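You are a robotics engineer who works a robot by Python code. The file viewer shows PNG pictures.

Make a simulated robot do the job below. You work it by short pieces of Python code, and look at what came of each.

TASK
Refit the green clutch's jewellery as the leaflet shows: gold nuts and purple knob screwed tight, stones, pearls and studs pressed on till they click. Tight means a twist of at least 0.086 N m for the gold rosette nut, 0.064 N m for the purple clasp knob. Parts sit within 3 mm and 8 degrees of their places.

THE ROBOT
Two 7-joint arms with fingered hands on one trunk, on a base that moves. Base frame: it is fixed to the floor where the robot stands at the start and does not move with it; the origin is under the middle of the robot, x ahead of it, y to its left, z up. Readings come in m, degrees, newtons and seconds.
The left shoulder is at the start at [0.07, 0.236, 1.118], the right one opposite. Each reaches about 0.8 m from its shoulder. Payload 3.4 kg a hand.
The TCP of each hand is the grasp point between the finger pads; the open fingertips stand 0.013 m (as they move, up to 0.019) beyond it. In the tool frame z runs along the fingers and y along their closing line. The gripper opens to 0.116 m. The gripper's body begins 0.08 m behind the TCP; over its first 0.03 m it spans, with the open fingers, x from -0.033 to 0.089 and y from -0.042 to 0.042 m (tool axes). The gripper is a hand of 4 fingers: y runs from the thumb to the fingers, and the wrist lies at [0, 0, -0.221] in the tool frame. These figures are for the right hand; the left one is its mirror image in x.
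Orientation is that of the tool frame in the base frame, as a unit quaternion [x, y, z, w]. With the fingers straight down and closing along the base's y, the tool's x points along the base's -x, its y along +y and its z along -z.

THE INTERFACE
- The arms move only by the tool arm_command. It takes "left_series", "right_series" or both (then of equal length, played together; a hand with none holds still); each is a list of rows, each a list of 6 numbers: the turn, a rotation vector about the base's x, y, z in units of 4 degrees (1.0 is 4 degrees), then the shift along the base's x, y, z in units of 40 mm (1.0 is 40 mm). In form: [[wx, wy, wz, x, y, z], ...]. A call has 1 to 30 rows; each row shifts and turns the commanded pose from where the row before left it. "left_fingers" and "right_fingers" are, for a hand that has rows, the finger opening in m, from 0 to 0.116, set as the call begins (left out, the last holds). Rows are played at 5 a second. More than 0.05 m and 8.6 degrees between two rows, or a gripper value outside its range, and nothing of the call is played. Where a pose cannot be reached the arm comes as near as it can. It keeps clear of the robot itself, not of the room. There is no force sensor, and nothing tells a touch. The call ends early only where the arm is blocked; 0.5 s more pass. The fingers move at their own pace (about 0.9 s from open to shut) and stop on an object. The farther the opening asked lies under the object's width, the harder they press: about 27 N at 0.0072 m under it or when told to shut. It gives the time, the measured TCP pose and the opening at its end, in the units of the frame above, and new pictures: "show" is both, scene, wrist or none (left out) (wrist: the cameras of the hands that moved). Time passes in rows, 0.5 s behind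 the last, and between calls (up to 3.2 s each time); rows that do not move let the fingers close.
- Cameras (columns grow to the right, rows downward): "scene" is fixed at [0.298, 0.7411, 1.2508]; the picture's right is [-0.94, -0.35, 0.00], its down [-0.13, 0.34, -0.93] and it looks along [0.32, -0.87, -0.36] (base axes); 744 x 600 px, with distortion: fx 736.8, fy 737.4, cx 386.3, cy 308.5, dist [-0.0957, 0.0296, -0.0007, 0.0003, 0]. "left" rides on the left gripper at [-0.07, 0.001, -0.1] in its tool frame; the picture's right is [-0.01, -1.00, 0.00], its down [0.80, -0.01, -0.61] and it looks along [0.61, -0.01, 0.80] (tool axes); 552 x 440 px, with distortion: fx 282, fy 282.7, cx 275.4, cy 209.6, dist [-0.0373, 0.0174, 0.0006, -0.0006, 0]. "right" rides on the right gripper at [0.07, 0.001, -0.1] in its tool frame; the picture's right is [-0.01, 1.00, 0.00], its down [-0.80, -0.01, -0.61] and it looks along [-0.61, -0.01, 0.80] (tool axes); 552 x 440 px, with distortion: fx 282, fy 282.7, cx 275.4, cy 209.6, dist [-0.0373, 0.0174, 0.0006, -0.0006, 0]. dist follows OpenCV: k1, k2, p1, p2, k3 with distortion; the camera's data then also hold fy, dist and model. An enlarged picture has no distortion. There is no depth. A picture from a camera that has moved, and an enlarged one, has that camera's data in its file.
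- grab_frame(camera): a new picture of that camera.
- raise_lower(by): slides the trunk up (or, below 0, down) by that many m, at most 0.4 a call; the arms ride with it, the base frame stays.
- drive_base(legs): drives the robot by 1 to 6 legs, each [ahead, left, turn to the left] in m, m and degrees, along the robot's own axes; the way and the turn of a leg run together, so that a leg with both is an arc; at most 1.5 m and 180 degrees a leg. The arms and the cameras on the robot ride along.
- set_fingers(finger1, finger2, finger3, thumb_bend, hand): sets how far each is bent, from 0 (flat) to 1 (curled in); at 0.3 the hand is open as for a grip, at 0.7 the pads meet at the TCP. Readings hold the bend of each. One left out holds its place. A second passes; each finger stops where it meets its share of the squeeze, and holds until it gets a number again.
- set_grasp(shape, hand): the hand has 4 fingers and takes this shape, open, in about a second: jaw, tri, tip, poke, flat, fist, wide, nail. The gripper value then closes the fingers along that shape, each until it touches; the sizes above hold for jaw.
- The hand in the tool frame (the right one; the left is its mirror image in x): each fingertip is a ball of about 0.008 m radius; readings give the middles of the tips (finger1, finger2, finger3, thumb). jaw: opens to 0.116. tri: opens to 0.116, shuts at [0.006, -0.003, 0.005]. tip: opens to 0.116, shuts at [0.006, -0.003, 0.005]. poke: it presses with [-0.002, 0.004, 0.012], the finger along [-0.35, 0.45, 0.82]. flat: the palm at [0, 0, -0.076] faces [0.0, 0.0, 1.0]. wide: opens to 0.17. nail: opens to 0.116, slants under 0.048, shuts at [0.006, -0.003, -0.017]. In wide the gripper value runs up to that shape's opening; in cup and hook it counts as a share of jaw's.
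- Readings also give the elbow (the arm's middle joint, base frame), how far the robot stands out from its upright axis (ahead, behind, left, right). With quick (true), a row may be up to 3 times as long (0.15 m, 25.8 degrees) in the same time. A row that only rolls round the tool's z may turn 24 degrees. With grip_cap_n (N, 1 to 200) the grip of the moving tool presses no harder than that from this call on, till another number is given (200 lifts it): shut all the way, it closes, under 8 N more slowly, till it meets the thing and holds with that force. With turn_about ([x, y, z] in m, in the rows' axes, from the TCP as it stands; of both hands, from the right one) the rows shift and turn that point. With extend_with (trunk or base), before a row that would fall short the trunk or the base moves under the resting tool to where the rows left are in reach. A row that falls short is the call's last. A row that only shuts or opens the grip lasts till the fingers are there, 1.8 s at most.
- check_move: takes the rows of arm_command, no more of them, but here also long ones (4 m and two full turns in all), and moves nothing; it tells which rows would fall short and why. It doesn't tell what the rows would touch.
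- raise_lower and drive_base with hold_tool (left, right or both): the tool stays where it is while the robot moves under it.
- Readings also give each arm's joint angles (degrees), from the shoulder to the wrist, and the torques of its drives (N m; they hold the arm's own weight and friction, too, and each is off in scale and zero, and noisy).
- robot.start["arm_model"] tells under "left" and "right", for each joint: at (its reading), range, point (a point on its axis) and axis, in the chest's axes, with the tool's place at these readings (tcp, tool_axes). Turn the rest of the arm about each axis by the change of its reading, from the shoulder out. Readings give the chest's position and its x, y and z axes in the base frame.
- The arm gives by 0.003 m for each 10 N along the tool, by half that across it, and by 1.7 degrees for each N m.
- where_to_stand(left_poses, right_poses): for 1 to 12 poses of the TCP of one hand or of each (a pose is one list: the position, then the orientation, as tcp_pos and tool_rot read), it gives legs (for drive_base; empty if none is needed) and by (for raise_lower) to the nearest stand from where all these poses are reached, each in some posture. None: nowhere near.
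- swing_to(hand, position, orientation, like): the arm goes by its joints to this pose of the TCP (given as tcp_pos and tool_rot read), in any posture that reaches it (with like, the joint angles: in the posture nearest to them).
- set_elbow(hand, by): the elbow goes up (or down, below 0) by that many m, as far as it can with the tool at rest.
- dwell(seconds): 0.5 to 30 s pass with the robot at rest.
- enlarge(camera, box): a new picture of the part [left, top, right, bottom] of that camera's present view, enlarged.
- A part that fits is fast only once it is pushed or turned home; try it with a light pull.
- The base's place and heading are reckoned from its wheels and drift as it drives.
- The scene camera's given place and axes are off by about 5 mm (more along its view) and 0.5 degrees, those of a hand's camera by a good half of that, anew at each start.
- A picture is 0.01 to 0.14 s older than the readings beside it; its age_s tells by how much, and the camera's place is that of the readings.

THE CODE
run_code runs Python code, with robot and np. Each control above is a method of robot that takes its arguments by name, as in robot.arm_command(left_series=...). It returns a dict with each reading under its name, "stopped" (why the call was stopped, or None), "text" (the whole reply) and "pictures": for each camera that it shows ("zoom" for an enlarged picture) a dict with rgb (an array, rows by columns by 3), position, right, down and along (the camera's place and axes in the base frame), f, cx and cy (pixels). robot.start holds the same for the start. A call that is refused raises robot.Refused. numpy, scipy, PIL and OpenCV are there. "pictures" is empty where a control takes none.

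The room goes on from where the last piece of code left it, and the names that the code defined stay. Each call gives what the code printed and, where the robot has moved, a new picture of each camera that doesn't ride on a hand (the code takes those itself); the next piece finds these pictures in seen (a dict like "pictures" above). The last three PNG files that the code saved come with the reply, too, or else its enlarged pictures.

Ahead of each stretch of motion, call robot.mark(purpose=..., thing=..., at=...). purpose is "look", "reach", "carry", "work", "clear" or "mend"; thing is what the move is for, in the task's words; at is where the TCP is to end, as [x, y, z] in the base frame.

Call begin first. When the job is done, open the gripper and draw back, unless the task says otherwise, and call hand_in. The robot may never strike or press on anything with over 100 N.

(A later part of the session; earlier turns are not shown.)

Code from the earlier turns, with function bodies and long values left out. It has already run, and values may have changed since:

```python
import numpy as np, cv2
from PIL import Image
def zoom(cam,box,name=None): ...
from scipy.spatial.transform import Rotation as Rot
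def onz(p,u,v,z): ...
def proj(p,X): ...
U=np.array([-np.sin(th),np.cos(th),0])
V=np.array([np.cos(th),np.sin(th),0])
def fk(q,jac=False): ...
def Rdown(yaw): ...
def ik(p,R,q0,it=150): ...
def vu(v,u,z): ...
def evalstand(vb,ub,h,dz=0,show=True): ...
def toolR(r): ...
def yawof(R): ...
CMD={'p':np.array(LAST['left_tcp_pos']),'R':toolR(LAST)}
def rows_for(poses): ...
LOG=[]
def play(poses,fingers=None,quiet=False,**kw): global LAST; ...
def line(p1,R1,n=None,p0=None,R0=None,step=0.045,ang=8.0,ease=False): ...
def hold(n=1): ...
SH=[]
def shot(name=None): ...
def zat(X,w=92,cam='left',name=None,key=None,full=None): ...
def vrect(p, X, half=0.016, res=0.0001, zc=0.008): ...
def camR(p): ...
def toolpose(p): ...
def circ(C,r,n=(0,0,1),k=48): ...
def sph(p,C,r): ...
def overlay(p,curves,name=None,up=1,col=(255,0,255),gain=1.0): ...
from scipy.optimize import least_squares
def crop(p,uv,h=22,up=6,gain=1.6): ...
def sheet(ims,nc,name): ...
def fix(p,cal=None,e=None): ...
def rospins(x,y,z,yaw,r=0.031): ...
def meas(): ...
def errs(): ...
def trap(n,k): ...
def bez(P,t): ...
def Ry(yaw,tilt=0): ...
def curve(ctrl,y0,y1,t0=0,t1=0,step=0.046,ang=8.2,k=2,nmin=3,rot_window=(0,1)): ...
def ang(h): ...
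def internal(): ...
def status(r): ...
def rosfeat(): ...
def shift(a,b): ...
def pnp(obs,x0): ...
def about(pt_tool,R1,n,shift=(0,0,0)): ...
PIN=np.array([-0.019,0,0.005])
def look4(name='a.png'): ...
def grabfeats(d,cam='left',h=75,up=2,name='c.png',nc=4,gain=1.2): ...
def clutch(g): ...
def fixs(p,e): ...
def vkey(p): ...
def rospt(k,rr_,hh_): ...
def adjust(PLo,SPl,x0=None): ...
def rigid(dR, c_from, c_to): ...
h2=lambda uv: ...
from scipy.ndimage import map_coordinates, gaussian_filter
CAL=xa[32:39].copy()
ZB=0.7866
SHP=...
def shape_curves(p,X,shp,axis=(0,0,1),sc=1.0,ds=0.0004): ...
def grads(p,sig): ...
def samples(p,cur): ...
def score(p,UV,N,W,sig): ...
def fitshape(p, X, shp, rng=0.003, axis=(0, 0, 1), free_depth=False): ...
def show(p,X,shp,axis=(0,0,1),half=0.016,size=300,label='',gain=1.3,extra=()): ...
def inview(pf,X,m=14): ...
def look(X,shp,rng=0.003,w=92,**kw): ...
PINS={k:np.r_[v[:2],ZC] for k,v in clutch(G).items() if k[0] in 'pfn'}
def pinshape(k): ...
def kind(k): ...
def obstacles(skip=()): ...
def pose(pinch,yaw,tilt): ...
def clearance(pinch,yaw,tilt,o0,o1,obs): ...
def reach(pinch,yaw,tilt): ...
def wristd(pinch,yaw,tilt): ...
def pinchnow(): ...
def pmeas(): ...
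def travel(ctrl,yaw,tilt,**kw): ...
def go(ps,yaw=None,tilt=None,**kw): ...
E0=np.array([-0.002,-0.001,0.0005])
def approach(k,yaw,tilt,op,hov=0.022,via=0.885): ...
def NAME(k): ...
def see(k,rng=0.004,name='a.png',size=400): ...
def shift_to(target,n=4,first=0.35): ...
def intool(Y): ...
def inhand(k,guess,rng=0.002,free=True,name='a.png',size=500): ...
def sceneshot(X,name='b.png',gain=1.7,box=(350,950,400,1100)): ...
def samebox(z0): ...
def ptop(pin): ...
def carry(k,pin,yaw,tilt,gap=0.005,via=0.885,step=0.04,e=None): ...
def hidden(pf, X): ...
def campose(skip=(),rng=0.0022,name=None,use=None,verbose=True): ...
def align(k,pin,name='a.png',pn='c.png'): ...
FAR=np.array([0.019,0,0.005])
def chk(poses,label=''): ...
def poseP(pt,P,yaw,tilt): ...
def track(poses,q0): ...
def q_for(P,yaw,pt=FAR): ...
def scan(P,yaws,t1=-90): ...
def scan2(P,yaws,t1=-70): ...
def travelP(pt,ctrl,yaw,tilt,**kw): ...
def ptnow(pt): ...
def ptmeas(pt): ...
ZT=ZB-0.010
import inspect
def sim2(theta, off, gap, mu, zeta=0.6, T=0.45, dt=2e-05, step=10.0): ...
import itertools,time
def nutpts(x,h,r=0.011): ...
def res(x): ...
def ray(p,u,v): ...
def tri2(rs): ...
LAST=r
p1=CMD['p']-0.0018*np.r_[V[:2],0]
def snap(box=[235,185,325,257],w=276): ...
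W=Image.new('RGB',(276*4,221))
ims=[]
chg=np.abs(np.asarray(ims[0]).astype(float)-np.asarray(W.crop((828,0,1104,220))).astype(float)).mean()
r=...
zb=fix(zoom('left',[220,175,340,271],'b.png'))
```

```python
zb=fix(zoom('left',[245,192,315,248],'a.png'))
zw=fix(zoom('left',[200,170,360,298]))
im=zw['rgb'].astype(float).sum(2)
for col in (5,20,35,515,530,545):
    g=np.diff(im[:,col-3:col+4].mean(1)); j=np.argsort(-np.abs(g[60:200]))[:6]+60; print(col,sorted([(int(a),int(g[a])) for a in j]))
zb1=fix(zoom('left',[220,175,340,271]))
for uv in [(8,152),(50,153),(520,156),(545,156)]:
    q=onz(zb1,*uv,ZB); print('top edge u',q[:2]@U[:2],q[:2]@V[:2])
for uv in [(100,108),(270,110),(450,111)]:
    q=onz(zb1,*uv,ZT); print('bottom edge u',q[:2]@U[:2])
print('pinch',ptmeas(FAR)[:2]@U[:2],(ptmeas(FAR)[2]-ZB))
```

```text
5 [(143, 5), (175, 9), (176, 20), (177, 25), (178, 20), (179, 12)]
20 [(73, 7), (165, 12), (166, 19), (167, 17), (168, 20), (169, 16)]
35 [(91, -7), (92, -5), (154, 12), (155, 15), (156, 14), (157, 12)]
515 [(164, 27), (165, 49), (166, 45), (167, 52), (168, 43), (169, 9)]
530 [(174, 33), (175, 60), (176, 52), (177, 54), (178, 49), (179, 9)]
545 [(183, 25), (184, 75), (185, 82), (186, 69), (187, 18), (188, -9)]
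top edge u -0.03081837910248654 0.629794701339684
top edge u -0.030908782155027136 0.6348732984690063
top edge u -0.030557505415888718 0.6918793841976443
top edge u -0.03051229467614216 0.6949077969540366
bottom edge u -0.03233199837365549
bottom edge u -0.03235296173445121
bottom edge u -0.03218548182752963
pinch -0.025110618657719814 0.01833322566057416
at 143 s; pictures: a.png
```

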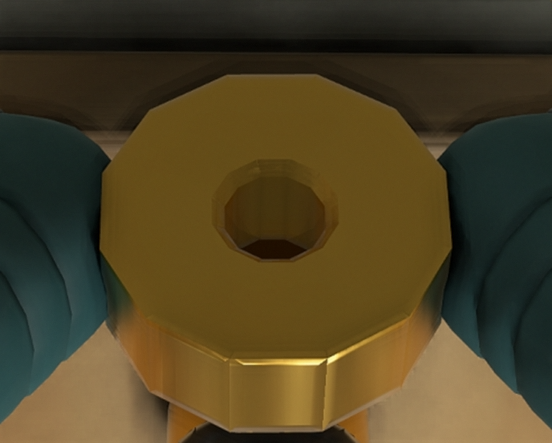

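```python
uv0=np.array([(317,74),(398,112),(447,170),(452,246),(408,318),(328,362),(230,362),(146,319),(100,249),(102,172),(149,112),(228,74)],float)
uv1={5:(322,428),6:(232,430),7:(150,390),4:(400,386)}
tp,Rt=meas()
R0=Rt@np.array([[0,0,-1.],[0,-1,0],[-1,0,0]]).T  # rough
best=None
for k in range(12):
    Rg=Rt@Rot.from_rotvec([0,np.radians(75+180),0]).as_matrix()@Rot.from_rotvec([0,0,np.radians(30*k+15)]).as_matrix()
    s_=least_squares(res,np.r_[ptmeas(FAR),Rot.from_matrix(Rg).as_rotvec()])
    if best is None or s_.cost<best.cost: best=s_
s=best; print(np.abs(s.fun).max())
Rn=Rot.from_rotvec(s.x[3:]).as_matrix(); ax=-Rn[:,2]; com=s.x[:3]+ax*0.0063
print('top dir',ax,'theta',np.degrees(np.arccos(-ax[2])),'face tool',Rt.T@(s.x[:3]-tp)*1e3)
print('COM u',com[:2]@U[:2],'COM above board',(com[2]-ZB)*1e3,'lowest',(nutpts(s.x,0.0086)[:,2].min()-ZB)*1e3)
ths=[78,81,84]; offs=[0,1,2,3,4,5]; A_=np.array(list(itertools.product(ths,offs,[0,1.0],[0.3,0.6,1.0])),float)
th,xx,zz=sim2(A_[:,0],A_[:,1],A_[:,2],A_[:,3],T=0.5,dt=5e-5,step=12.)
for t in ths:
    for o in offs:
        m=(A_[:,0]==t)&(A_[:,1]==o); print(t,o,np.round(th[m]).astype(int),np.round(xx[m]).astype(int))
```

```text
3.384201932347068
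top dir [ 0.1833 -0.9676 -0.1737] theta 79.99454144945749 face tool [13.6295 -0.6996  3.9405]
COM u -0.025862476524436188 COM above board 17.715484300946493 lowest 6.819794888922037
78 0 [180 180 180  68  68  68] [16 14 14 -2 -2 -2]
78 1 [180 180 180 180 180 180] [22 19 16 22 19 16]
78 2 [180 180 180 180 180 180] [23 20 17 23 20 17]
78 3 [180 180 180 180 180 180] [24 21 19 24 21 19]
78 4 [180 180 180 180 180 180] [26 21 20 27 22 20]
78 5 [90 90 90 90 90 90] [13 10  8 13 10  8]
81 0 [180 180 180 180 180 180] [16 14 14 16 14 14]
81 1 [180 180 180 180 180 180] [23 18 16 23 18 16]
81 2 [180 180 180 180 180 180] [22 19 17 22 19 17]
81 3 [180 180 180 180 180 180] [23 20 18 23 20 18]
81 4 [180 180 180 180 180 180] [25 21 19 25 21 19]
81 5 [90 90 90 90 90 90] [13 10  8 13 10  8]
84 0 [180 180 180 180 180 180] [16 14 14 16 14 14]
84 1 [180 180 180 180 180 180] [16 14 14 16 14 14]
84 2 [180 180 180 180 180 180] [22 19 16 22 19 16]
84 3 [180 180 180 180 180 180] [22 20 17 22 20 17]
84 4 [180 180 180 180 180 180] [23 20 18 24 21 18]
84 5 [180 180 180 180 180 180] [26 21 20 26 21 20]
at 143 s; pictures: none, as the robot has not moved
```

```python
d=-0.0029*np.r_[U[:2],0]+[0,0,-0.0068]
ps=about(FAR,Ry(100,9),3,shift=d)
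r=go(ps,100,9)
shot(); zb=fix(zoom('left',[245,192,315,248],'a.png')); zb1=fix(zoom('left',[200,165,360,293],'b.png'))
tp2,Rt2=meas(); com2=tp2+Rt2@(Rt.T@(com-tp)); print('COM u',com2[:2]@U[:2],'above board',(com2[2]-ZB)*1e3)
for u_ in (-0.031,): print(proj(zb1,vu(0.62,u_,ZB)),proj(zb1,vu(0.70,u_,ZB)))
```

```text
t 143.5 tcp [0.653, 0.1076, 0.8002] err mm [-0.2 -1.6  0.2] rot err [0.33 0.5  0.13] yaw 100.2 open 0.0041 stop None
   q [69.2, 97.4, -88.0, 96.7, -81.1, 67.7, 24.5] tau [3.43, 3.5, 5.27, -0.51, 0.19, -0.04, -0.02] elb z 1.1149 chest z 1.115
COM u -0.029136955238498064 above board 10.703866017218289
[  7.8786 161.2289] [525.9288 167.491 ]
at 143 s; pictures: scene, a.png, b.png
```

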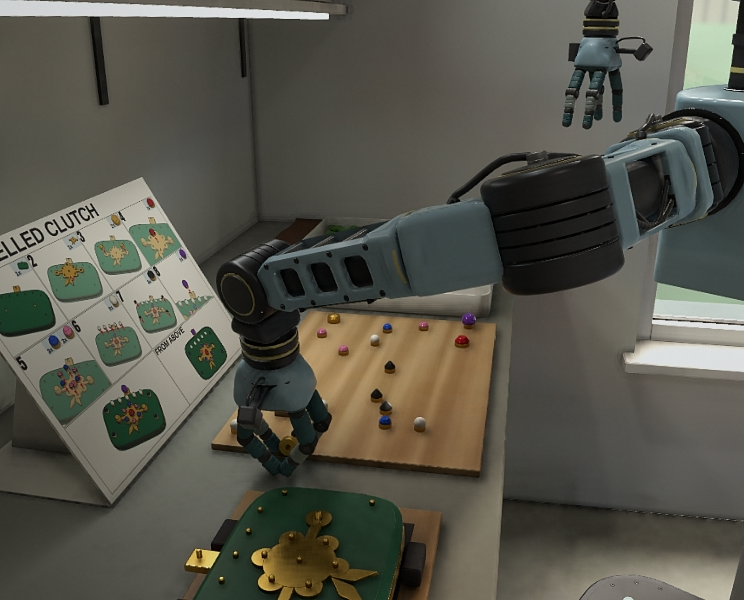

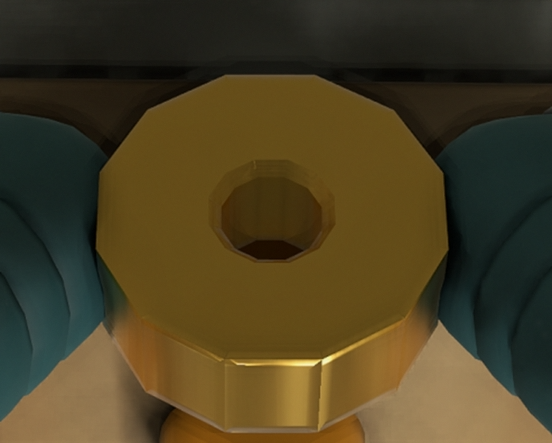

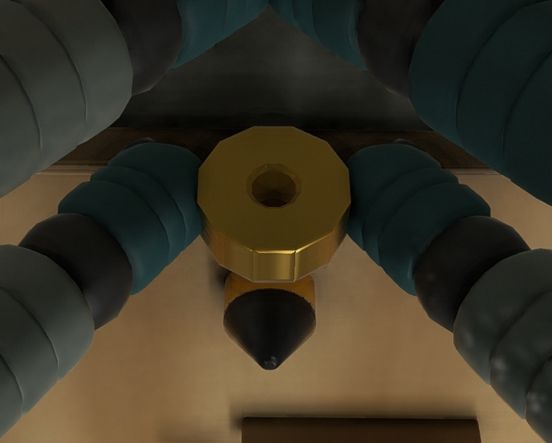

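```python
r=play(hold(2),fingers=0.04)
shot('a.png'); zb1=fix(zoom('left',[200,110,360,238],'b.png'))
```

```text
t 145.1 tcp [0.653, 0.1075, 0.8003] err mm [-0.2 -1.7  0.3] rot err [0.09 0.4  0.14] yaw 100.2 open 0.0406 stop None
   q [69.2, 97.5, -88.0, 96.7, -81.0, 67.5, 24.5] tau [3.8, 3.63, 4.77, 0.17, 0.13, 0.17, 0.09] elb z 1.1149 chest z 1.115
at 145 s; pictures: scene, a.png, b.png
```

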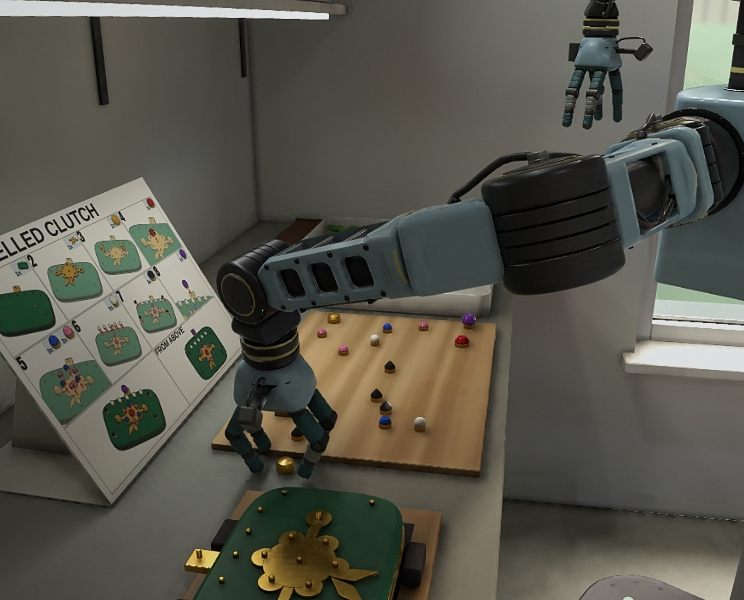

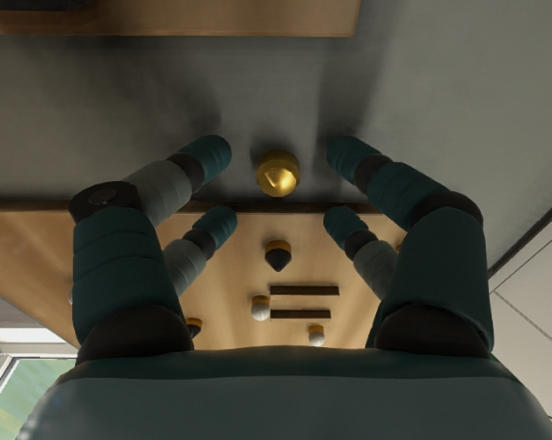

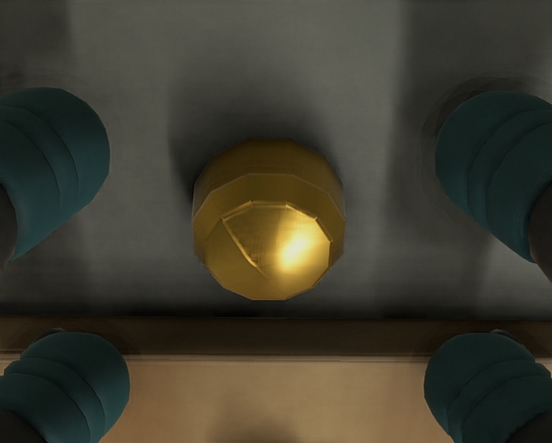

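```python
pf=fix(SH[-1]['full']); X0=onz(pf,278,176,ZT+0.0086); X0[2]=ZT-0.001
Y,sc,z=look(X0,SHP['nut'],rng=0.003,w=110); Yf,scf=fitshape(z,Y,SHP['nut'],rng=0.001,free_depth=True)
print(Y,sc,Yf,scf,'vu',Y[:2]@V[:2],Y[:2]@U[:2])
Image.fromarray(show(z,Y,SHP['nut'],size=500)).save('a.png')
for c,r_ in LOG:
    if r_.get('left_shape')!='jaw': print(r_['time'],r_['left_shape'],r_['left_opening'],r_['left_fingertips'],r_['left_bend'])
idx=[i for i,s_ in enumerate(SH) if s_['r'].get('left_shape')!='jaw']; print(idx,[(SH[i]['r'].get('left_shape'),SH[i]['r'].get('left_opening')) for i in idx])
```

```text
[0.6526 0.1068 0.7756] 0.4431283841891559 [0.6526 0.1063 0.7751] 0.44458456993669726 vu 0.6611600322356592 -0.01045360825857353
15.8 nail 0.0522 [[-0.0191, 0.03, -0.01], [0.0186, 0.0289, -0.0107], [0.0188, -0.0288, -0.0115], [-0.0191, -0.0306, -0.0113]] [0.56, 0.57, 0.57, 0.48]
17.4 nail 0.05 [[-0.0193, 0.0303, -0.0117], [0.0186, 0.0299, -0.0119], [0.0186, -0.0296, -0.012], [-0.0195, -0.0307, -0.0124]] [0.56, 0.57, 0.57, 0.48]
18.7 nail 0.0495 [[-0.0188, 0.0293, -0.0125], [0.0186, 0.0299, -0.0119], [0.0186, -0.0296, -0.012], [-0.0195, -0.0307, -0.0124]] [0.57, 0.57, 0.57, 0.48]
19.7 nail 0.0452 [[-0.0186, 0.0281, -0.014], [0.0192, 0.0278, -0.0137], [0.0197, -0.0274, -0.0138], [-0.0191, -0.0278, -0.0142]] [0.59, 0.59, 0.59, 0.48]
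21.0 nail 0.0453 [[-0.0186, 0.0281, -0.014], [0.0192, 0.0278, -0.0137], [0.0197, -0.0274, -0.0138], [-0.0191, -0.0278, -0.0142]] [0.59, 0.59, 0.59, 0.48]
27.4 nail 0.0197 [[-0.0191, 0.0185, -0.0172], [0.0188, 0.0181, -0.0176], [0.0186, -0.0177, -0.0171], [-0.0193, -0.0176, -0.017]] [0.69, 0.69, 0.69, 0.48]
33.7 nail 0.0498 [[-0.0193, 0.0304, -0.0118], [0.0191, 0.0301, -0.0126], [0.0191, -0.0304, -0.0133], [-0.0197, -0.0296, -0.0116]] [0.57, 0.56, 0.57, 0.48]
35.1 nail 0.0496 [[-0.0192, 0.0292, -0.0123], [0.0191, 0.0301, -0.0126], [0.0186, -0.0298, -0.0131], [-0.0197, -0.0296, -0.0116]] [0.58, 0.56, 0.57, 0.48]
35.9 nail 0.0467 [[-0.0191, 0.0273, -0.0139], [0.0189, 0.0277, -0.0137], [0.0183, -0.0274, -0.0137], [-0.0197, -0.028, -0.0136]] [0.59, 0.59, 0.58, 0.48]
39.8 nail 0.0459 [[-0.0183, 0.0265, -0.0151], [0.0189, 0.0277, -0.0137], [0.0192, -0.0273, -0.0147], [-0.0197, -0.028, -0.0136]] [0.6, 0.58, 0.6, 0.48]
40.5 nail 0.0459 [[-0.0183, 0.0265, -0.0151], [0.0189, 0.0277, -0.0137], [0.0192, -0.0273, -0.0147], [-0.0197, -0.028, -0.0136]] [0.6, 0.58, 0.6, 0.48]
42.7 nail 0.0506 [[-0.0188, 0.0309, -0.0125], [0.0192, 0.0299, -0.0114], [0.019, -0.031, -0.0109], [-0.0187, -0.0308, -0.0119]] [0.56, 0.56, 0.56, 0.48]
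63.8 fingers 0.0526 [[-0.0178, 0.0342, 0.0038], [0.0193, 0.0171, 0.0061], [0.0194, -0.0199, 0.0061], [-0.0184, -0.0345, 0.0055]] [0.52, 0.63, 0.62, 0.52]
64.9 fingers 0.0524 [[-0.0178, 0.0342, 0.0038], [0.0184, 0.0089, 0.003], [0.0187, -0.0158, 0.0051], [-0.0184, -0.0345, 0.0055]] [0.52, 0.7, 0.64, 0.52]
80.2 fingers 0.0488 [[-0.019, 0.037, 0.0063], [0.0184, 0.0204, 0.0064], [0.019, -0.016, 0.006], [-0.019, -0.0284, 0.0044]] [0.51, 0.61, 0.64, 0.57]
82.4 fingers 0.0488 [[-0.019, 0.037, 0.0063], [0.0184, 0.0204, 0.0064], [0.019, -0.016, 0.006], [-0.019, -0.0284, 0.0044]] [0.51, 0.61, 0.64, 0.57]
87.6 fingers 0.0487 [[-0.019, 0.037, 0.0063], [0.0184, 0.0204, 0.0064], [0.019, -0.016, 0.006], [-0.019, -0.0284, 0.0044]] [0.51, 0.61, 0.64, 0.57]
89.7 fingers 0.0487 [[-0.019, 0.037, 0.0063], [0.0184, 0.0204, 0.0064], [0.019, -0.016, 0.006], [-0.019, -0.0284, 0.0044]] [0.51, 0.61, 0.64, 0.57]
91.7 fingers 0.0501 [[-0.0185, 0.0358, 0.006], [0.0188, 0.0203, 0.0056], [0.0188, -0.0169, 0.0061], [-0.0187, -0.0296, 0.0044]] [0.51, 0.61, 0.64, 0.54]
[6, 7, 8, 9, 10, 11, 12, 13, 14, 15, 16, 27, 28, 29, 34, 35, 36, 37, 38, 39, 40, 41, 42] [('nail', 0.1137), ('nail', 0.0522), ('nail', 0.05), ('nail', 0.0495), ('nail', 0.0452), ('nail', 0.0453), ('nail', 0.0197), ('nail', 0.0498), ('nail', 0.0467), ('nail', 0.0459), ('nail', 0.0506), ('fingers', 0.0523), ('fingers', 0.0526), ('fingers', 0.0424), ('fingers', 0.0491), ('fingers', 0.0496), ('fingers', 0.0496), ('fingers', 0.0488), ('fingers', 0.0488), ('fingers', 0.0488), ('fingers', 0.0487), ('fingers', 0.0487), ('fingers', 0.0501)]
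at 145 s; pictures: a.png
```

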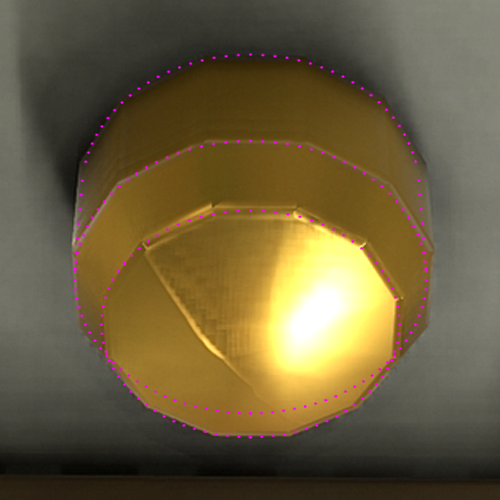

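```python
for i in (10,12,13): print(i,SH[i]['z'].keys(),SH[i]['r']['left_opening'])
a=Image.fromarray(SH[12]['full']['rgb'][110:290,170:390]).resize((880,720),Image.BICUBIC); a.save('a.png')
a=Image.fromarray(SH[10]['full']['rgb'][110:290,150:410]).resize((1040,720),Image.BICUBIC); a.save('b.png')
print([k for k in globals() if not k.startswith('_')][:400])
```

```text
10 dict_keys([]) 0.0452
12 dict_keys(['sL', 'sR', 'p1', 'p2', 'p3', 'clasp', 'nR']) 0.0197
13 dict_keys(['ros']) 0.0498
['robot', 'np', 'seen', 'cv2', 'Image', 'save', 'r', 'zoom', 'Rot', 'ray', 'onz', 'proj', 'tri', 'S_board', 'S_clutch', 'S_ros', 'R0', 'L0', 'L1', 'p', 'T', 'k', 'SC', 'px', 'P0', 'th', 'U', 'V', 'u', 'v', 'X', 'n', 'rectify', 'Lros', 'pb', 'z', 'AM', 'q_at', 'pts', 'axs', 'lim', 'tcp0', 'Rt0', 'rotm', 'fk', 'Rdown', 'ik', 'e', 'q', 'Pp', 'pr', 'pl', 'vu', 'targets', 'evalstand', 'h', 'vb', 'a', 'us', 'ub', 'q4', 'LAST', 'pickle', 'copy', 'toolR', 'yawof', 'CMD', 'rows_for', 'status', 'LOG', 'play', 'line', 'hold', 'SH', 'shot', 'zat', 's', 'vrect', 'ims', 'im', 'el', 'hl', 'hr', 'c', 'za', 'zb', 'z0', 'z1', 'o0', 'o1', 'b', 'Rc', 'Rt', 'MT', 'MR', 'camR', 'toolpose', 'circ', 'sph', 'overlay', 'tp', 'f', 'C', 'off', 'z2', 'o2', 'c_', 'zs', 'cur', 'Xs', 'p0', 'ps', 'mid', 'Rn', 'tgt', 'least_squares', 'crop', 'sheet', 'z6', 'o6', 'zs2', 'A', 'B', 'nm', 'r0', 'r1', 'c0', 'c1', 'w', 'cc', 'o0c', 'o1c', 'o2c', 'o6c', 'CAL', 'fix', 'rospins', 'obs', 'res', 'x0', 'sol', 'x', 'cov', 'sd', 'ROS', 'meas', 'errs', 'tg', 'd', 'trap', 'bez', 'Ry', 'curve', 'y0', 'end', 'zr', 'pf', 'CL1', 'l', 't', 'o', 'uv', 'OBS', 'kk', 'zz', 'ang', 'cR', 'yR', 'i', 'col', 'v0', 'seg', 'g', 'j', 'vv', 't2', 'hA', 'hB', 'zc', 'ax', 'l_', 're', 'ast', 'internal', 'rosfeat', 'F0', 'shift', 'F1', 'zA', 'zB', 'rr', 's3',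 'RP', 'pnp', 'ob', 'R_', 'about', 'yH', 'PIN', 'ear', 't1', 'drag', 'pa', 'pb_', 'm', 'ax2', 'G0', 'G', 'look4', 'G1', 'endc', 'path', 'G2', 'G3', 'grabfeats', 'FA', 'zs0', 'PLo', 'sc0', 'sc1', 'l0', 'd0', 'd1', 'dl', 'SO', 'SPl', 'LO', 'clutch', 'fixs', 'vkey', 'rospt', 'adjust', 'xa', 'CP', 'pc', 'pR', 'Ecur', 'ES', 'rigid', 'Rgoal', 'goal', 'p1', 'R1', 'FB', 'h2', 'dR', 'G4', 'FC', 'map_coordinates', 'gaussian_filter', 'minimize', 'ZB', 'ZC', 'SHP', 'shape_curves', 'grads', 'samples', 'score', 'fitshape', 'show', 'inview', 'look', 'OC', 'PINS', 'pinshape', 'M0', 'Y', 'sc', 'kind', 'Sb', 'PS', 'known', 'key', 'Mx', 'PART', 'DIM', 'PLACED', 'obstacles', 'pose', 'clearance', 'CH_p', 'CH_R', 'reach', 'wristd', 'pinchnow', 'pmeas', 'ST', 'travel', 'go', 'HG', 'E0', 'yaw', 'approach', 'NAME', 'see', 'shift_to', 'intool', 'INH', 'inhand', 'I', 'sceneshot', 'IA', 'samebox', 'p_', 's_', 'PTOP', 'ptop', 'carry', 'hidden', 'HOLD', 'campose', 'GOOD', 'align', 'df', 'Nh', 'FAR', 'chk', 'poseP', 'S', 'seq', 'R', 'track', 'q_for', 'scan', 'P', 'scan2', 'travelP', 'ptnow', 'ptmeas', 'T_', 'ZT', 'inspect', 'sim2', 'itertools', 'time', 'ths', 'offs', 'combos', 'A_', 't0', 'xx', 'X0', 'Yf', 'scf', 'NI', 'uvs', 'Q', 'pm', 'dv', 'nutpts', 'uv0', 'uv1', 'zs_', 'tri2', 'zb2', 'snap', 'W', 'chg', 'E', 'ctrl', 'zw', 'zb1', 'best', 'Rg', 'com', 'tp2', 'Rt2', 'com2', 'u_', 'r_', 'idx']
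at 145 s; pictures: a.png, b.png
```

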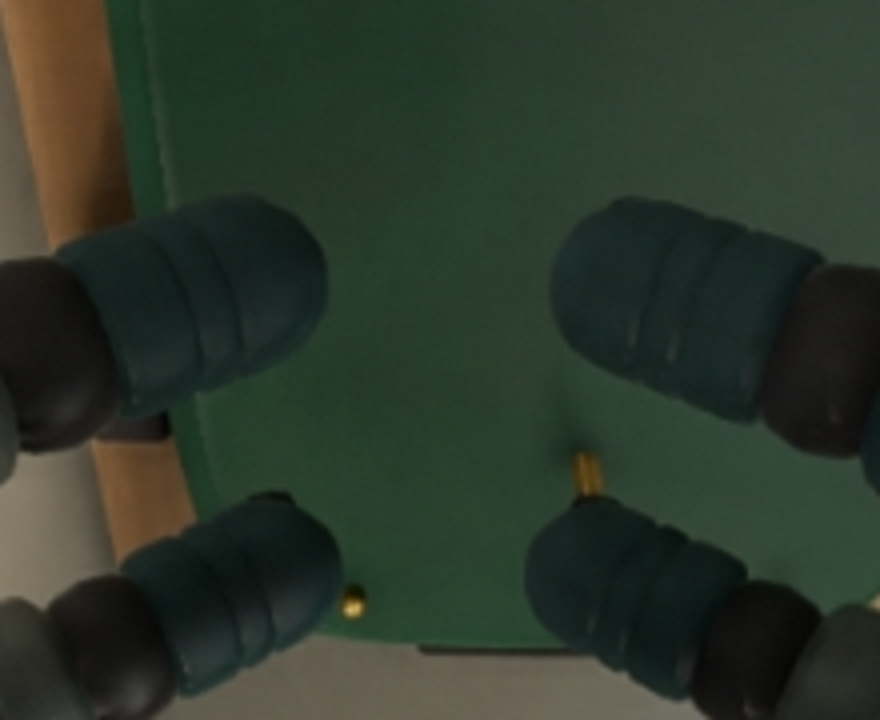

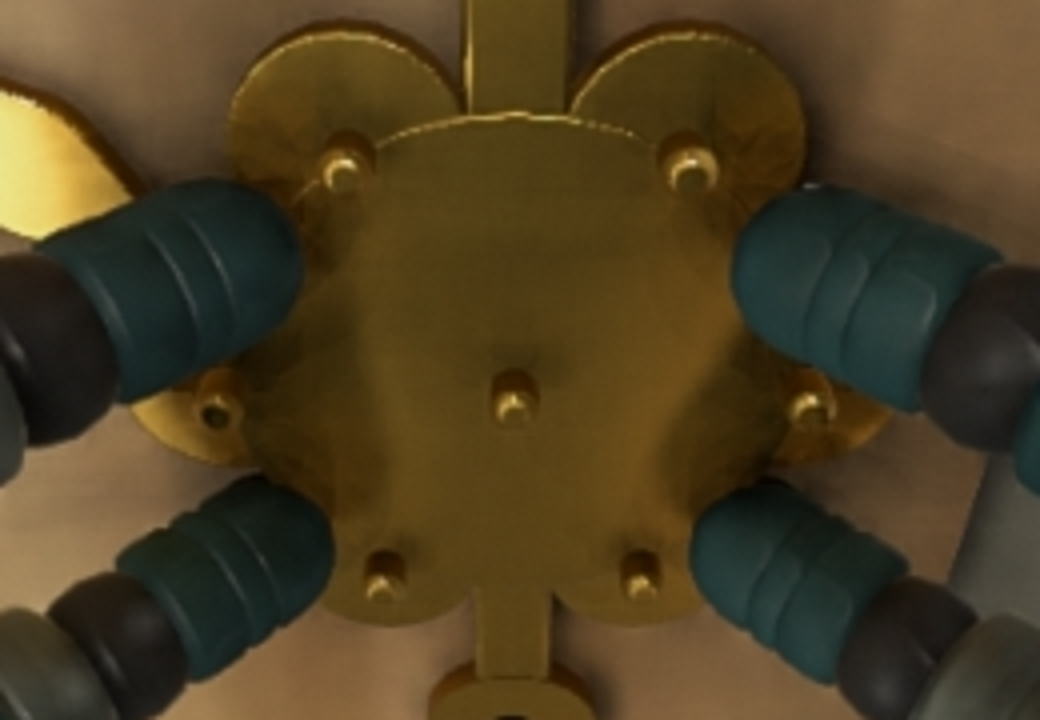

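```python
def toolplane(p,u,v,x):
    tp,Rt=toolpose(p); p=fix(p); X=onz(p,u,v,0.0); o=np.array(p['position']); d=Rt.T@(X-o); o=Rt.T@(o-tp); return (o+d*(x-o[0])/d[0])*1e3
p=SH[12]['full']
for nm,(a,b),x in [('cam joint L',(42,356),-.019),('cam ball L',(245,284),-.019),('cam joint R',(835,360),-.019),('cam ball R',(636,286),-.019),('far joint L',(115,648),.019),('far ball L',(270,570),.019),('far nail L',(272,492),.015),('far joint R',(757,655),.019),('far ball R',(598,573),.019),('far nail R',(594,495),.015)]:
    print(nm,np.round(toolplane(p,170+a/4,110+b/4,x),1))
zoom('scene',[215,405,345,490],'a.png')
print([ (i,list(SH[i]['z'].keys())) for i in range(6,17)])
for nm in ('SC','zs','zs2','zs0','sc0','sc1','SO','SPl','S_ros'):
    o=globals()[nm]
    if isinstance(o,dict) and 'rgb' in o: print(nm,o['rgb'].shape,o['f'])
```

```text
cam joint L [-19.   32.6 -26.9]
cam ball L [-19.   17.6 -15.5]
cam joint R [-19.  -31.9 -26.2]
cam ball R [-19.  -17.3 -15.1]
far joint L [ 19.   32.9 -24.8]
far ball L [ 19.   18.2 -13.6]
far nail L [15.  18.6 -5.2]
far joint R [ 19.  -33.1 -25. ]
far ball R [ 19.  -18.1 -13.6]
far nail R [ 15.  -18.3  -5.2]
[(6, ['ros']), (7, []), (8, []), (9, []), (10, []), (11, []), (12, ['sL', 'sR', 'p1', 'p2', 'p3', 'clasp', 'nR']), (13, ['ros']), (14, []), (15, []), (16, ['ros'])]
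SC (600, 744, 3) 736.8
zs (603, 744, 3) 6483.1
zs2 (603, 744, 3) 4399.4
zs0 (603, 744, 3) 1849.9
S_ros (603, 744, 3) 4197.3
at 145 s; pictures: a.png
```

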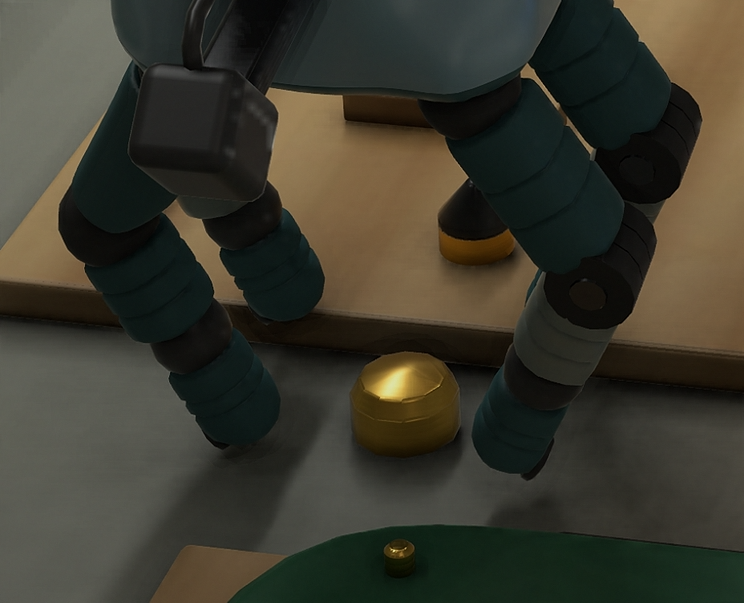

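```python
print(CAL); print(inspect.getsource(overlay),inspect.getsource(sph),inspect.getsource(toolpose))
shot(); tp,Rt=meas(); tips=np.array(LAST['left_fingertips']); print(tips)
out=[]
for i,t_ in enumerate(tips):
    X=tp+Rt@t_; z=fix(zat(X,w=92,full=fix(SH[-1]['full']))); im=np.ascontiguousarray(np.clip(z['rgb'].astype(float)*1.8,0,255).astype(np.uint8))
    d=X-z['position']; d/=np.linalg.norm(d); e1=np.cross(d,[0,0,1.]); e1/=np.linalg.norm(e1); e2=np.cross(d,e1)
    for a in np.linspace(0,2*np.pi,40,endpoint=False):
        u,v=proj(z,X+0.008*(np.cos(a)*e1+np.sin(a)*e2)); cv2.circle(im,(int(round(u)),int(round(v))),1,(255,0,255),-1)
    out.append(im)
Image.fromarray(np.vstack([np.hstack([out[0],out[3]]),np.hstack([out[1],out[2]])])).save('a.png')
```

```text
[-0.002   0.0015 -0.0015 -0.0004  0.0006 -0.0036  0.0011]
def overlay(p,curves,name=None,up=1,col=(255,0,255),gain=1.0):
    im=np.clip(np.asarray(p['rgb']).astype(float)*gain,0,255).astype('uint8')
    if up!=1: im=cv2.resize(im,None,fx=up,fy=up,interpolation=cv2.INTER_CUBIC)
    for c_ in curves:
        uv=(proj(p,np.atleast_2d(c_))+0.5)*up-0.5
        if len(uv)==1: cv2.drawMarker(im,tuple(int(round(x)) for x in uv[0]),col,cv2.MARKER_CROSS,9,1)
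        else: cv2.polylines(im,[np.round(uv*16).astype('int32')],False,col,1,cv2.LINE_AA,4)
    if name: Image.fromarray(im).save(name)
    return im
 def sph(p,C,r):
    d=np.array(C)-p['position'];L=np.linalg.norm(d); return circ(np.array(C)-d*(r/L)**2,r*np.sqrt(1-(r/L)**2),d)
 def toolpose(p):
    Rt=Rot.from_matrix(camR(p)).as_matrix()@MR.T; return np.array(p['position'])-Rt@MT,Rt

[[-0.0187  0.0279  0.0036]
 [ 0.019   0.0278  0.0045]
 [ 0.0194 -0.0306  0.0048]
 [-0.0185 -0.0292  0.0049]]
at 145 s; pictures: a.png
```

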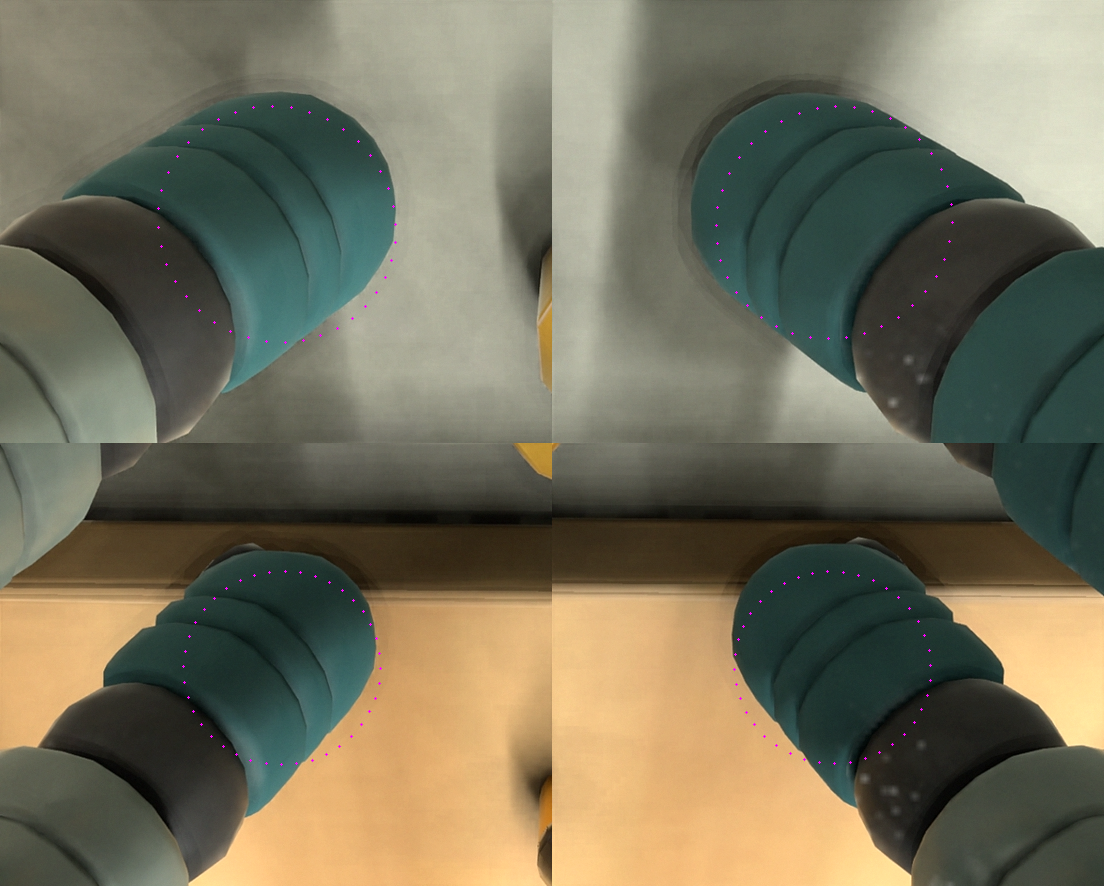

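```python
for i,s_ in enumerate(SH[44:],44):
    tp_,Rt_=toolpose(s_['full']); print(i,s_['r'].get('time'),'tilt',round(np.degrees(np.arccos(-Rt_[2,2]))),np.round(tp_+Rt_@PIN,4),s_['r'].get('left_opening'),list(s_['z'].keys()))
for c,r_ in LOG:
    if r_['time']>95 and r_['time']<129:
        R_=Rot.from_quat(r_['left_tool_rot']).as_matrix(); P_=np.array(r_['left_tcp_pos'])
        print(r_['time'],'pin',np.round(P_+R_@PIN,4),'far z',round((P_+R_@FAR)[2],4),'cmd dz',round((P_-c['p'])[2]*1e3,1),np.round(np.array(r_['left_fingertips'])[:,1:].ravel()*1e3,1))
```

```text
44 98.0 tilt 10 [0.5239 0.0201 0.82  ] 0.0334 []
45 99.4 tilt 10 [0.5245 0.0198 0.8006] 0.0333 []
46 100.3 tilt 10 [0.5235 0.0182 0.7993] 0.0161 []
47 101.7 tilt 10 [0.525  0.0175 0.8197] 0.0002 []
48 101.7 tilt 10 [0.525  0.0175 0.8197] 0.0002 []
49 103.4 tilt 1 [0.5248 0.0199 0.7977] 0.032 []
50 105.3 tilt 1 [0.5247 0.0196 0.7976] 0.0126 []
51 106.5 tilt 1 [0.5253 0.0222 0.8067] 0.0104 []
52 107.7 tilt 2 [0.526  0.0211 0.8295] 0.0104 []
53 112.9 tilt 1 [0.5464 0.2423 0.8587] 0.0 []
54 114.8 tilt 2 [0.5933 0.2431 0.8638] 0.0299 []
55 116.0 tilt 2 [0.5925 0.2436 0.8425] 0.0272 []
56 122.2 tilt 2 [0.5924 0.2436 0.8424] 0.0053 []
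57 126.8 tilt 72 [0.7096 0.2534 0.8369] 0.0053 []
58 128.0 tilt 72 [0.7099 0.2556 0.8248] 0.0053 []
59 128.0 tilt 72 [0.7099 0.2556 0.8248] 0.0053 []
60 129.3 tilt 72 [0.7098 0.2556 0.8242] 0.0342 []
61 129.3 tilt 72 [0.7098 0.2556 0.8242] 0.0342 []
62 130.7 tilt 75 [0.7099 0.2724 0.8247] 0.0346 []
63 132.4 tilt 75 [0.7117 0.2725 0.8246] 0.0038 []
64 132.4 tilt 75 [0.7117 0.2726 0.8244] 0.0038 []
65 133.5 tilt 75 [0.7117 0.2726 0.8245] 0.0001 []
66 135.9 tilt 75 [0.7127 0.2552 0.824 ] 0.0285 []
67 142.6 tilt 6 [0.6485 0.1296 0.8009] 0.0041 []
68 143.5 tilt 9 [0.6484 0.126  0.7921] 0.0041 []
69 145.1 tilt 9 [0.6498 0.1261 0.7933] 0.0406 []
70 145.1 tilt 9 [0.6498 0.1261 0.7933] 0.0406 []
98.0 pin [0.5267 0.0202 0.819 ] far z 0.8257 cmd dz -0.0 [ 24.7   5.2  25.    5.2 -25.4   5.1 -24.6   4.3]
99.4 pin [0.5284 0.019  0.7989] far z 0.8056 cmd dz 2.3 [ 24.7   5.2  25.    5.2 -25.4   5.1 -24.6   4.3]
100.3 pin [0.5267 0.0186 0.8006] far z 0.8071 cmd dz 3.9 [ 17.9   5.   14.1   5.2 -16.    5.2 -18.5   5.3]
101.7 pin [0.526  0.0187 0.8195] far z 0.8261 cmd dz 0.8 [ 9.3  4.9  5.2  4.4 -6.9  6.1 -6.7  4.9]
103.4 pin [0.5262 0.0205 0.7985] far z 0.7995 cmd dz 2.1 [ 23.6   3.9  24.    4.8 -23.5   3.8 -23.5   4.1]
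105.3 pin [0.5261 0.0202 0.7985] far z 0.7993 cmd dz 2.0 [ 18.    4.    5.2   4.4  -7.5   4.2 -16.    3.7]
106.5 pin [0.5276 0.0215 0.806 ] far z 0.807 cmd dz -0.4 [ 18.    4.    4.3   5.   -7.5   4.2 -16.    6. ]
107.7 pin [0.5276 0.0234 0.8284] far z 0.8294 cmd dz -0.0 [ 18.    4.    4.1   3.8  -7.5   4.2 -16.    6. ]
112.9 pin [0.548  0.2421 0.86  ] far z 0.8608 cmd dz 2.4 [ 6.3  3.5  5.2  5.  -5.9  5.7 -5.6  4.1]
114.8 pin [0.5947 0.2458 0.8637] far z 0.8623 cmd dz 0.2 [ 22.7   4.7  22.9   5.1 -22.8   4.9 -23.2   4.1]
116.0 pin [0.5942 0.243  0.8422] far z 0.8408 cmd dz 0.9 [ 20.9   5.4  21.2   5.4 -20.8   5.2 -20.6   3.9]
122.2 pin [0.5943 0.2428 0.8421] far z 0.8407 cmd dz 0.8 [  4.6   4.3  15.5   5.3 -18.2   3.2  -6.9   4. ]
126.8 pin [0.7104 0.255  0.8368] far z 0.8007 cmd dz 0.1 [  4.6   4.3  15.5   5.3 -17.9   5.   -6.9   4. ]
128.0 pin [0.7102 0.2548 0.8259] far z 0.7898 cmd dz 1.2 [  4.6   4.3  15.5   5.3 -17.9   5.   -6.9   4. ]
at 145 s; pictures: none, as the robot has not moved
```

```python
W=np.hstack([cv2.resize(np.ascontiguousarray(SH[i]['full']['rgb'][115:195,235:325]),None,fx=4,fy=4,interpolation=cv2.INTER_CUBIC) for i in (49,50,51,52)])
W=W.copy()
for y in range(0,320,40): W[y,::6]=(255,0,255)
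Image.fromarray(W).save('a.png')
# pins in the tilted shots
ims=[]
for i in (59,60,62,63,66):
    pf=fix(SH[i]['full']); 
    for k in ('clasp','p2','p3','p4','p5','p1','fL','fR'):
        uv=proj(pf,ptop(k))
        if 10<uv[0]<540 and 10<uv[1]<430: print(i,k,np.round(uv,1),end='; ')
    print()
pf=fix(SH[60]['full'])
im=overlay(pf,[ptop(k) for k in PINS],up=4); Image.fromarray(im[:700,:700]).save('b.png')
```

```text
59 clasp [110.5  64.2]; 59 p2 [51.  35.4]; 59 p3 [35.8 65.3]; 59 p4 [ 16.1 103.9]; 59 p1 [63.1 11.6]; 
60 clasp [110.   63.2]; 60 p2 [50.2 34.4]; 60 p3 [34.9 64.3]; 60 p4 [ 15.1 103. ]; 60 p1 [62.4 10.6]; 
62 clasp [100.3  88.8]; 62 p2 [39.1 59.8]; 62 p3 [20.  91.1]; 62 p1 [53.9 35.6]; 62 fL [42.4 18.4]; 
63 clasp [95.6 88.2]; 63 p2 [34.  58.9]; 63 p3 [14.3 90.4]; 63 p1 [49.3 34.5]; 63 fL [37.8 17.1]; 
66 clasp [104.4  70. ]; 66 p2 [46. 44.]; 66 p3 [29.5 71.3]; 66 p1 [59.  22.5]; 
at 145 s; pictures: a.png, b.png
```

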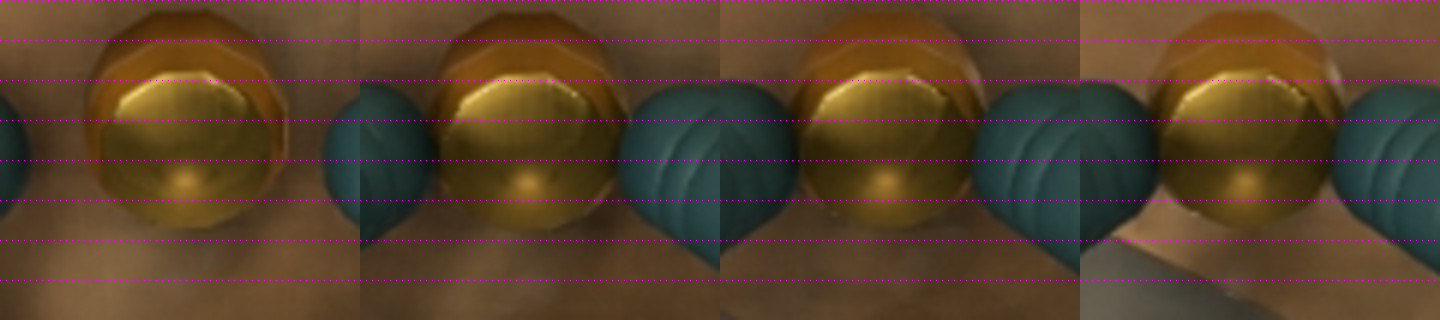

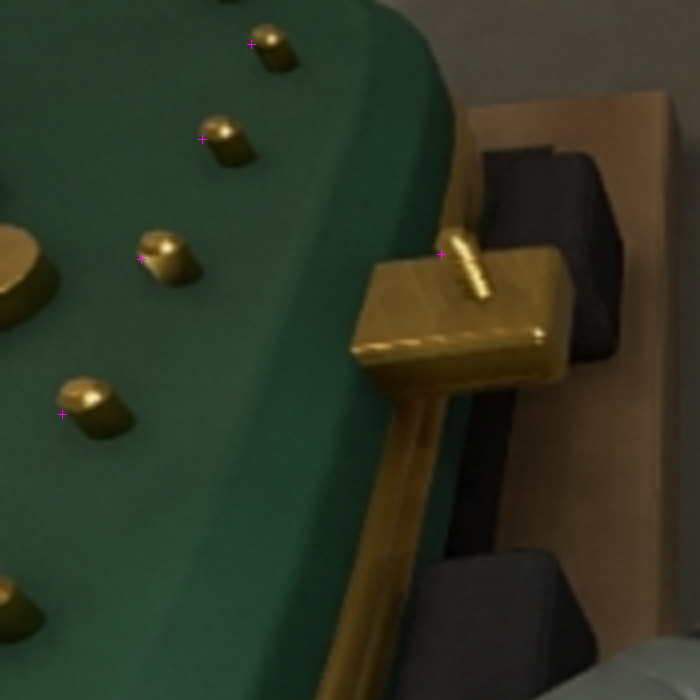

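```python
def fitball(X,rad=0.008,full=None,a0=-20,a1=115,sgn=1):
    z=fix(zat(X,w=92,full=fix(SH[-1]['full']))); im=gaussian_filter(z['rgb'].astype(float),(1.2,1.2,0))
    f=im[...,2]+im[...,1]-2*im[...,0]  # teal-ness
    f=f/(im.sum(2)+30)
    c=proj(z,X); L=np.linalg.norm(X-z['position']); r0=z['f']*rad/((X-z['position'])@z['along']); c=c+[0,-15]
    for it in range(3):
        P=[]
        for a in np.radians(np.linspace(a0,a1,28)):
            dv=np.array([sgn*np.cos(a),-np.sin(a)]); t=np.arange(r0-35,r0+35,0.5); pts=c+t[:,None]*dv
            g=np.gradient(map_coordinates(f,[pts[:,1],pts[:,0]],order=1)); P.append(pts[np.argmin(g)])
        P=np.array(P)
        def rs(x):
            C=x[:2]; o,d=ray(z,*C); return np.array([np.arccos(np.clip(ray(z,*q)[1]@d,-1,1))-np.arcsin(x[2]*1e-3/L) for q in P])*L*1e3
        s_=least_squares(rs,np.r_[c,8.0],loss='soft_l1',f_scale=0.1); c=s_.x[:2]
    return ray(z,*c),s_.x[2],np.median(np.abs(s_.fun))
shot(); tp,Rt=meas(); nom=np.array([[-.019,.0285,.005],[.019,.0285,.005],[.019,-.0285,.005],[-.019,-.0285,.005]]); RB=[]
for t_,sg in zip(nom,(1,1,-1,-1)):
    (o,d),rad,e=fitball(tp+Rt@t_,sgn=sg,a1=95); o=Rt.T@(o-tp); d=Rt.T@d; RB.append((o,d))
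    print('at nominal x:',np.round((o+d*(t_[0]-o[0])/d[0])*1e3,2),'radius',round(rad,2),round(e,3))
```

```text
at nominal x: [-19.    27.92   6.01] radius 7.63 0.034
at nominal x: [19.   28.28  7.98] radius 7.56 0.061
at nominal x: [ 19.   -30.56   9.09] radius 7.37 0.05
at nominal x: [-19.   -27.29   7.12] radius 7.54 0.035
at 145 s; pictures: 499_zoom.png, 500_zoom.png, 501_zoom.png
```

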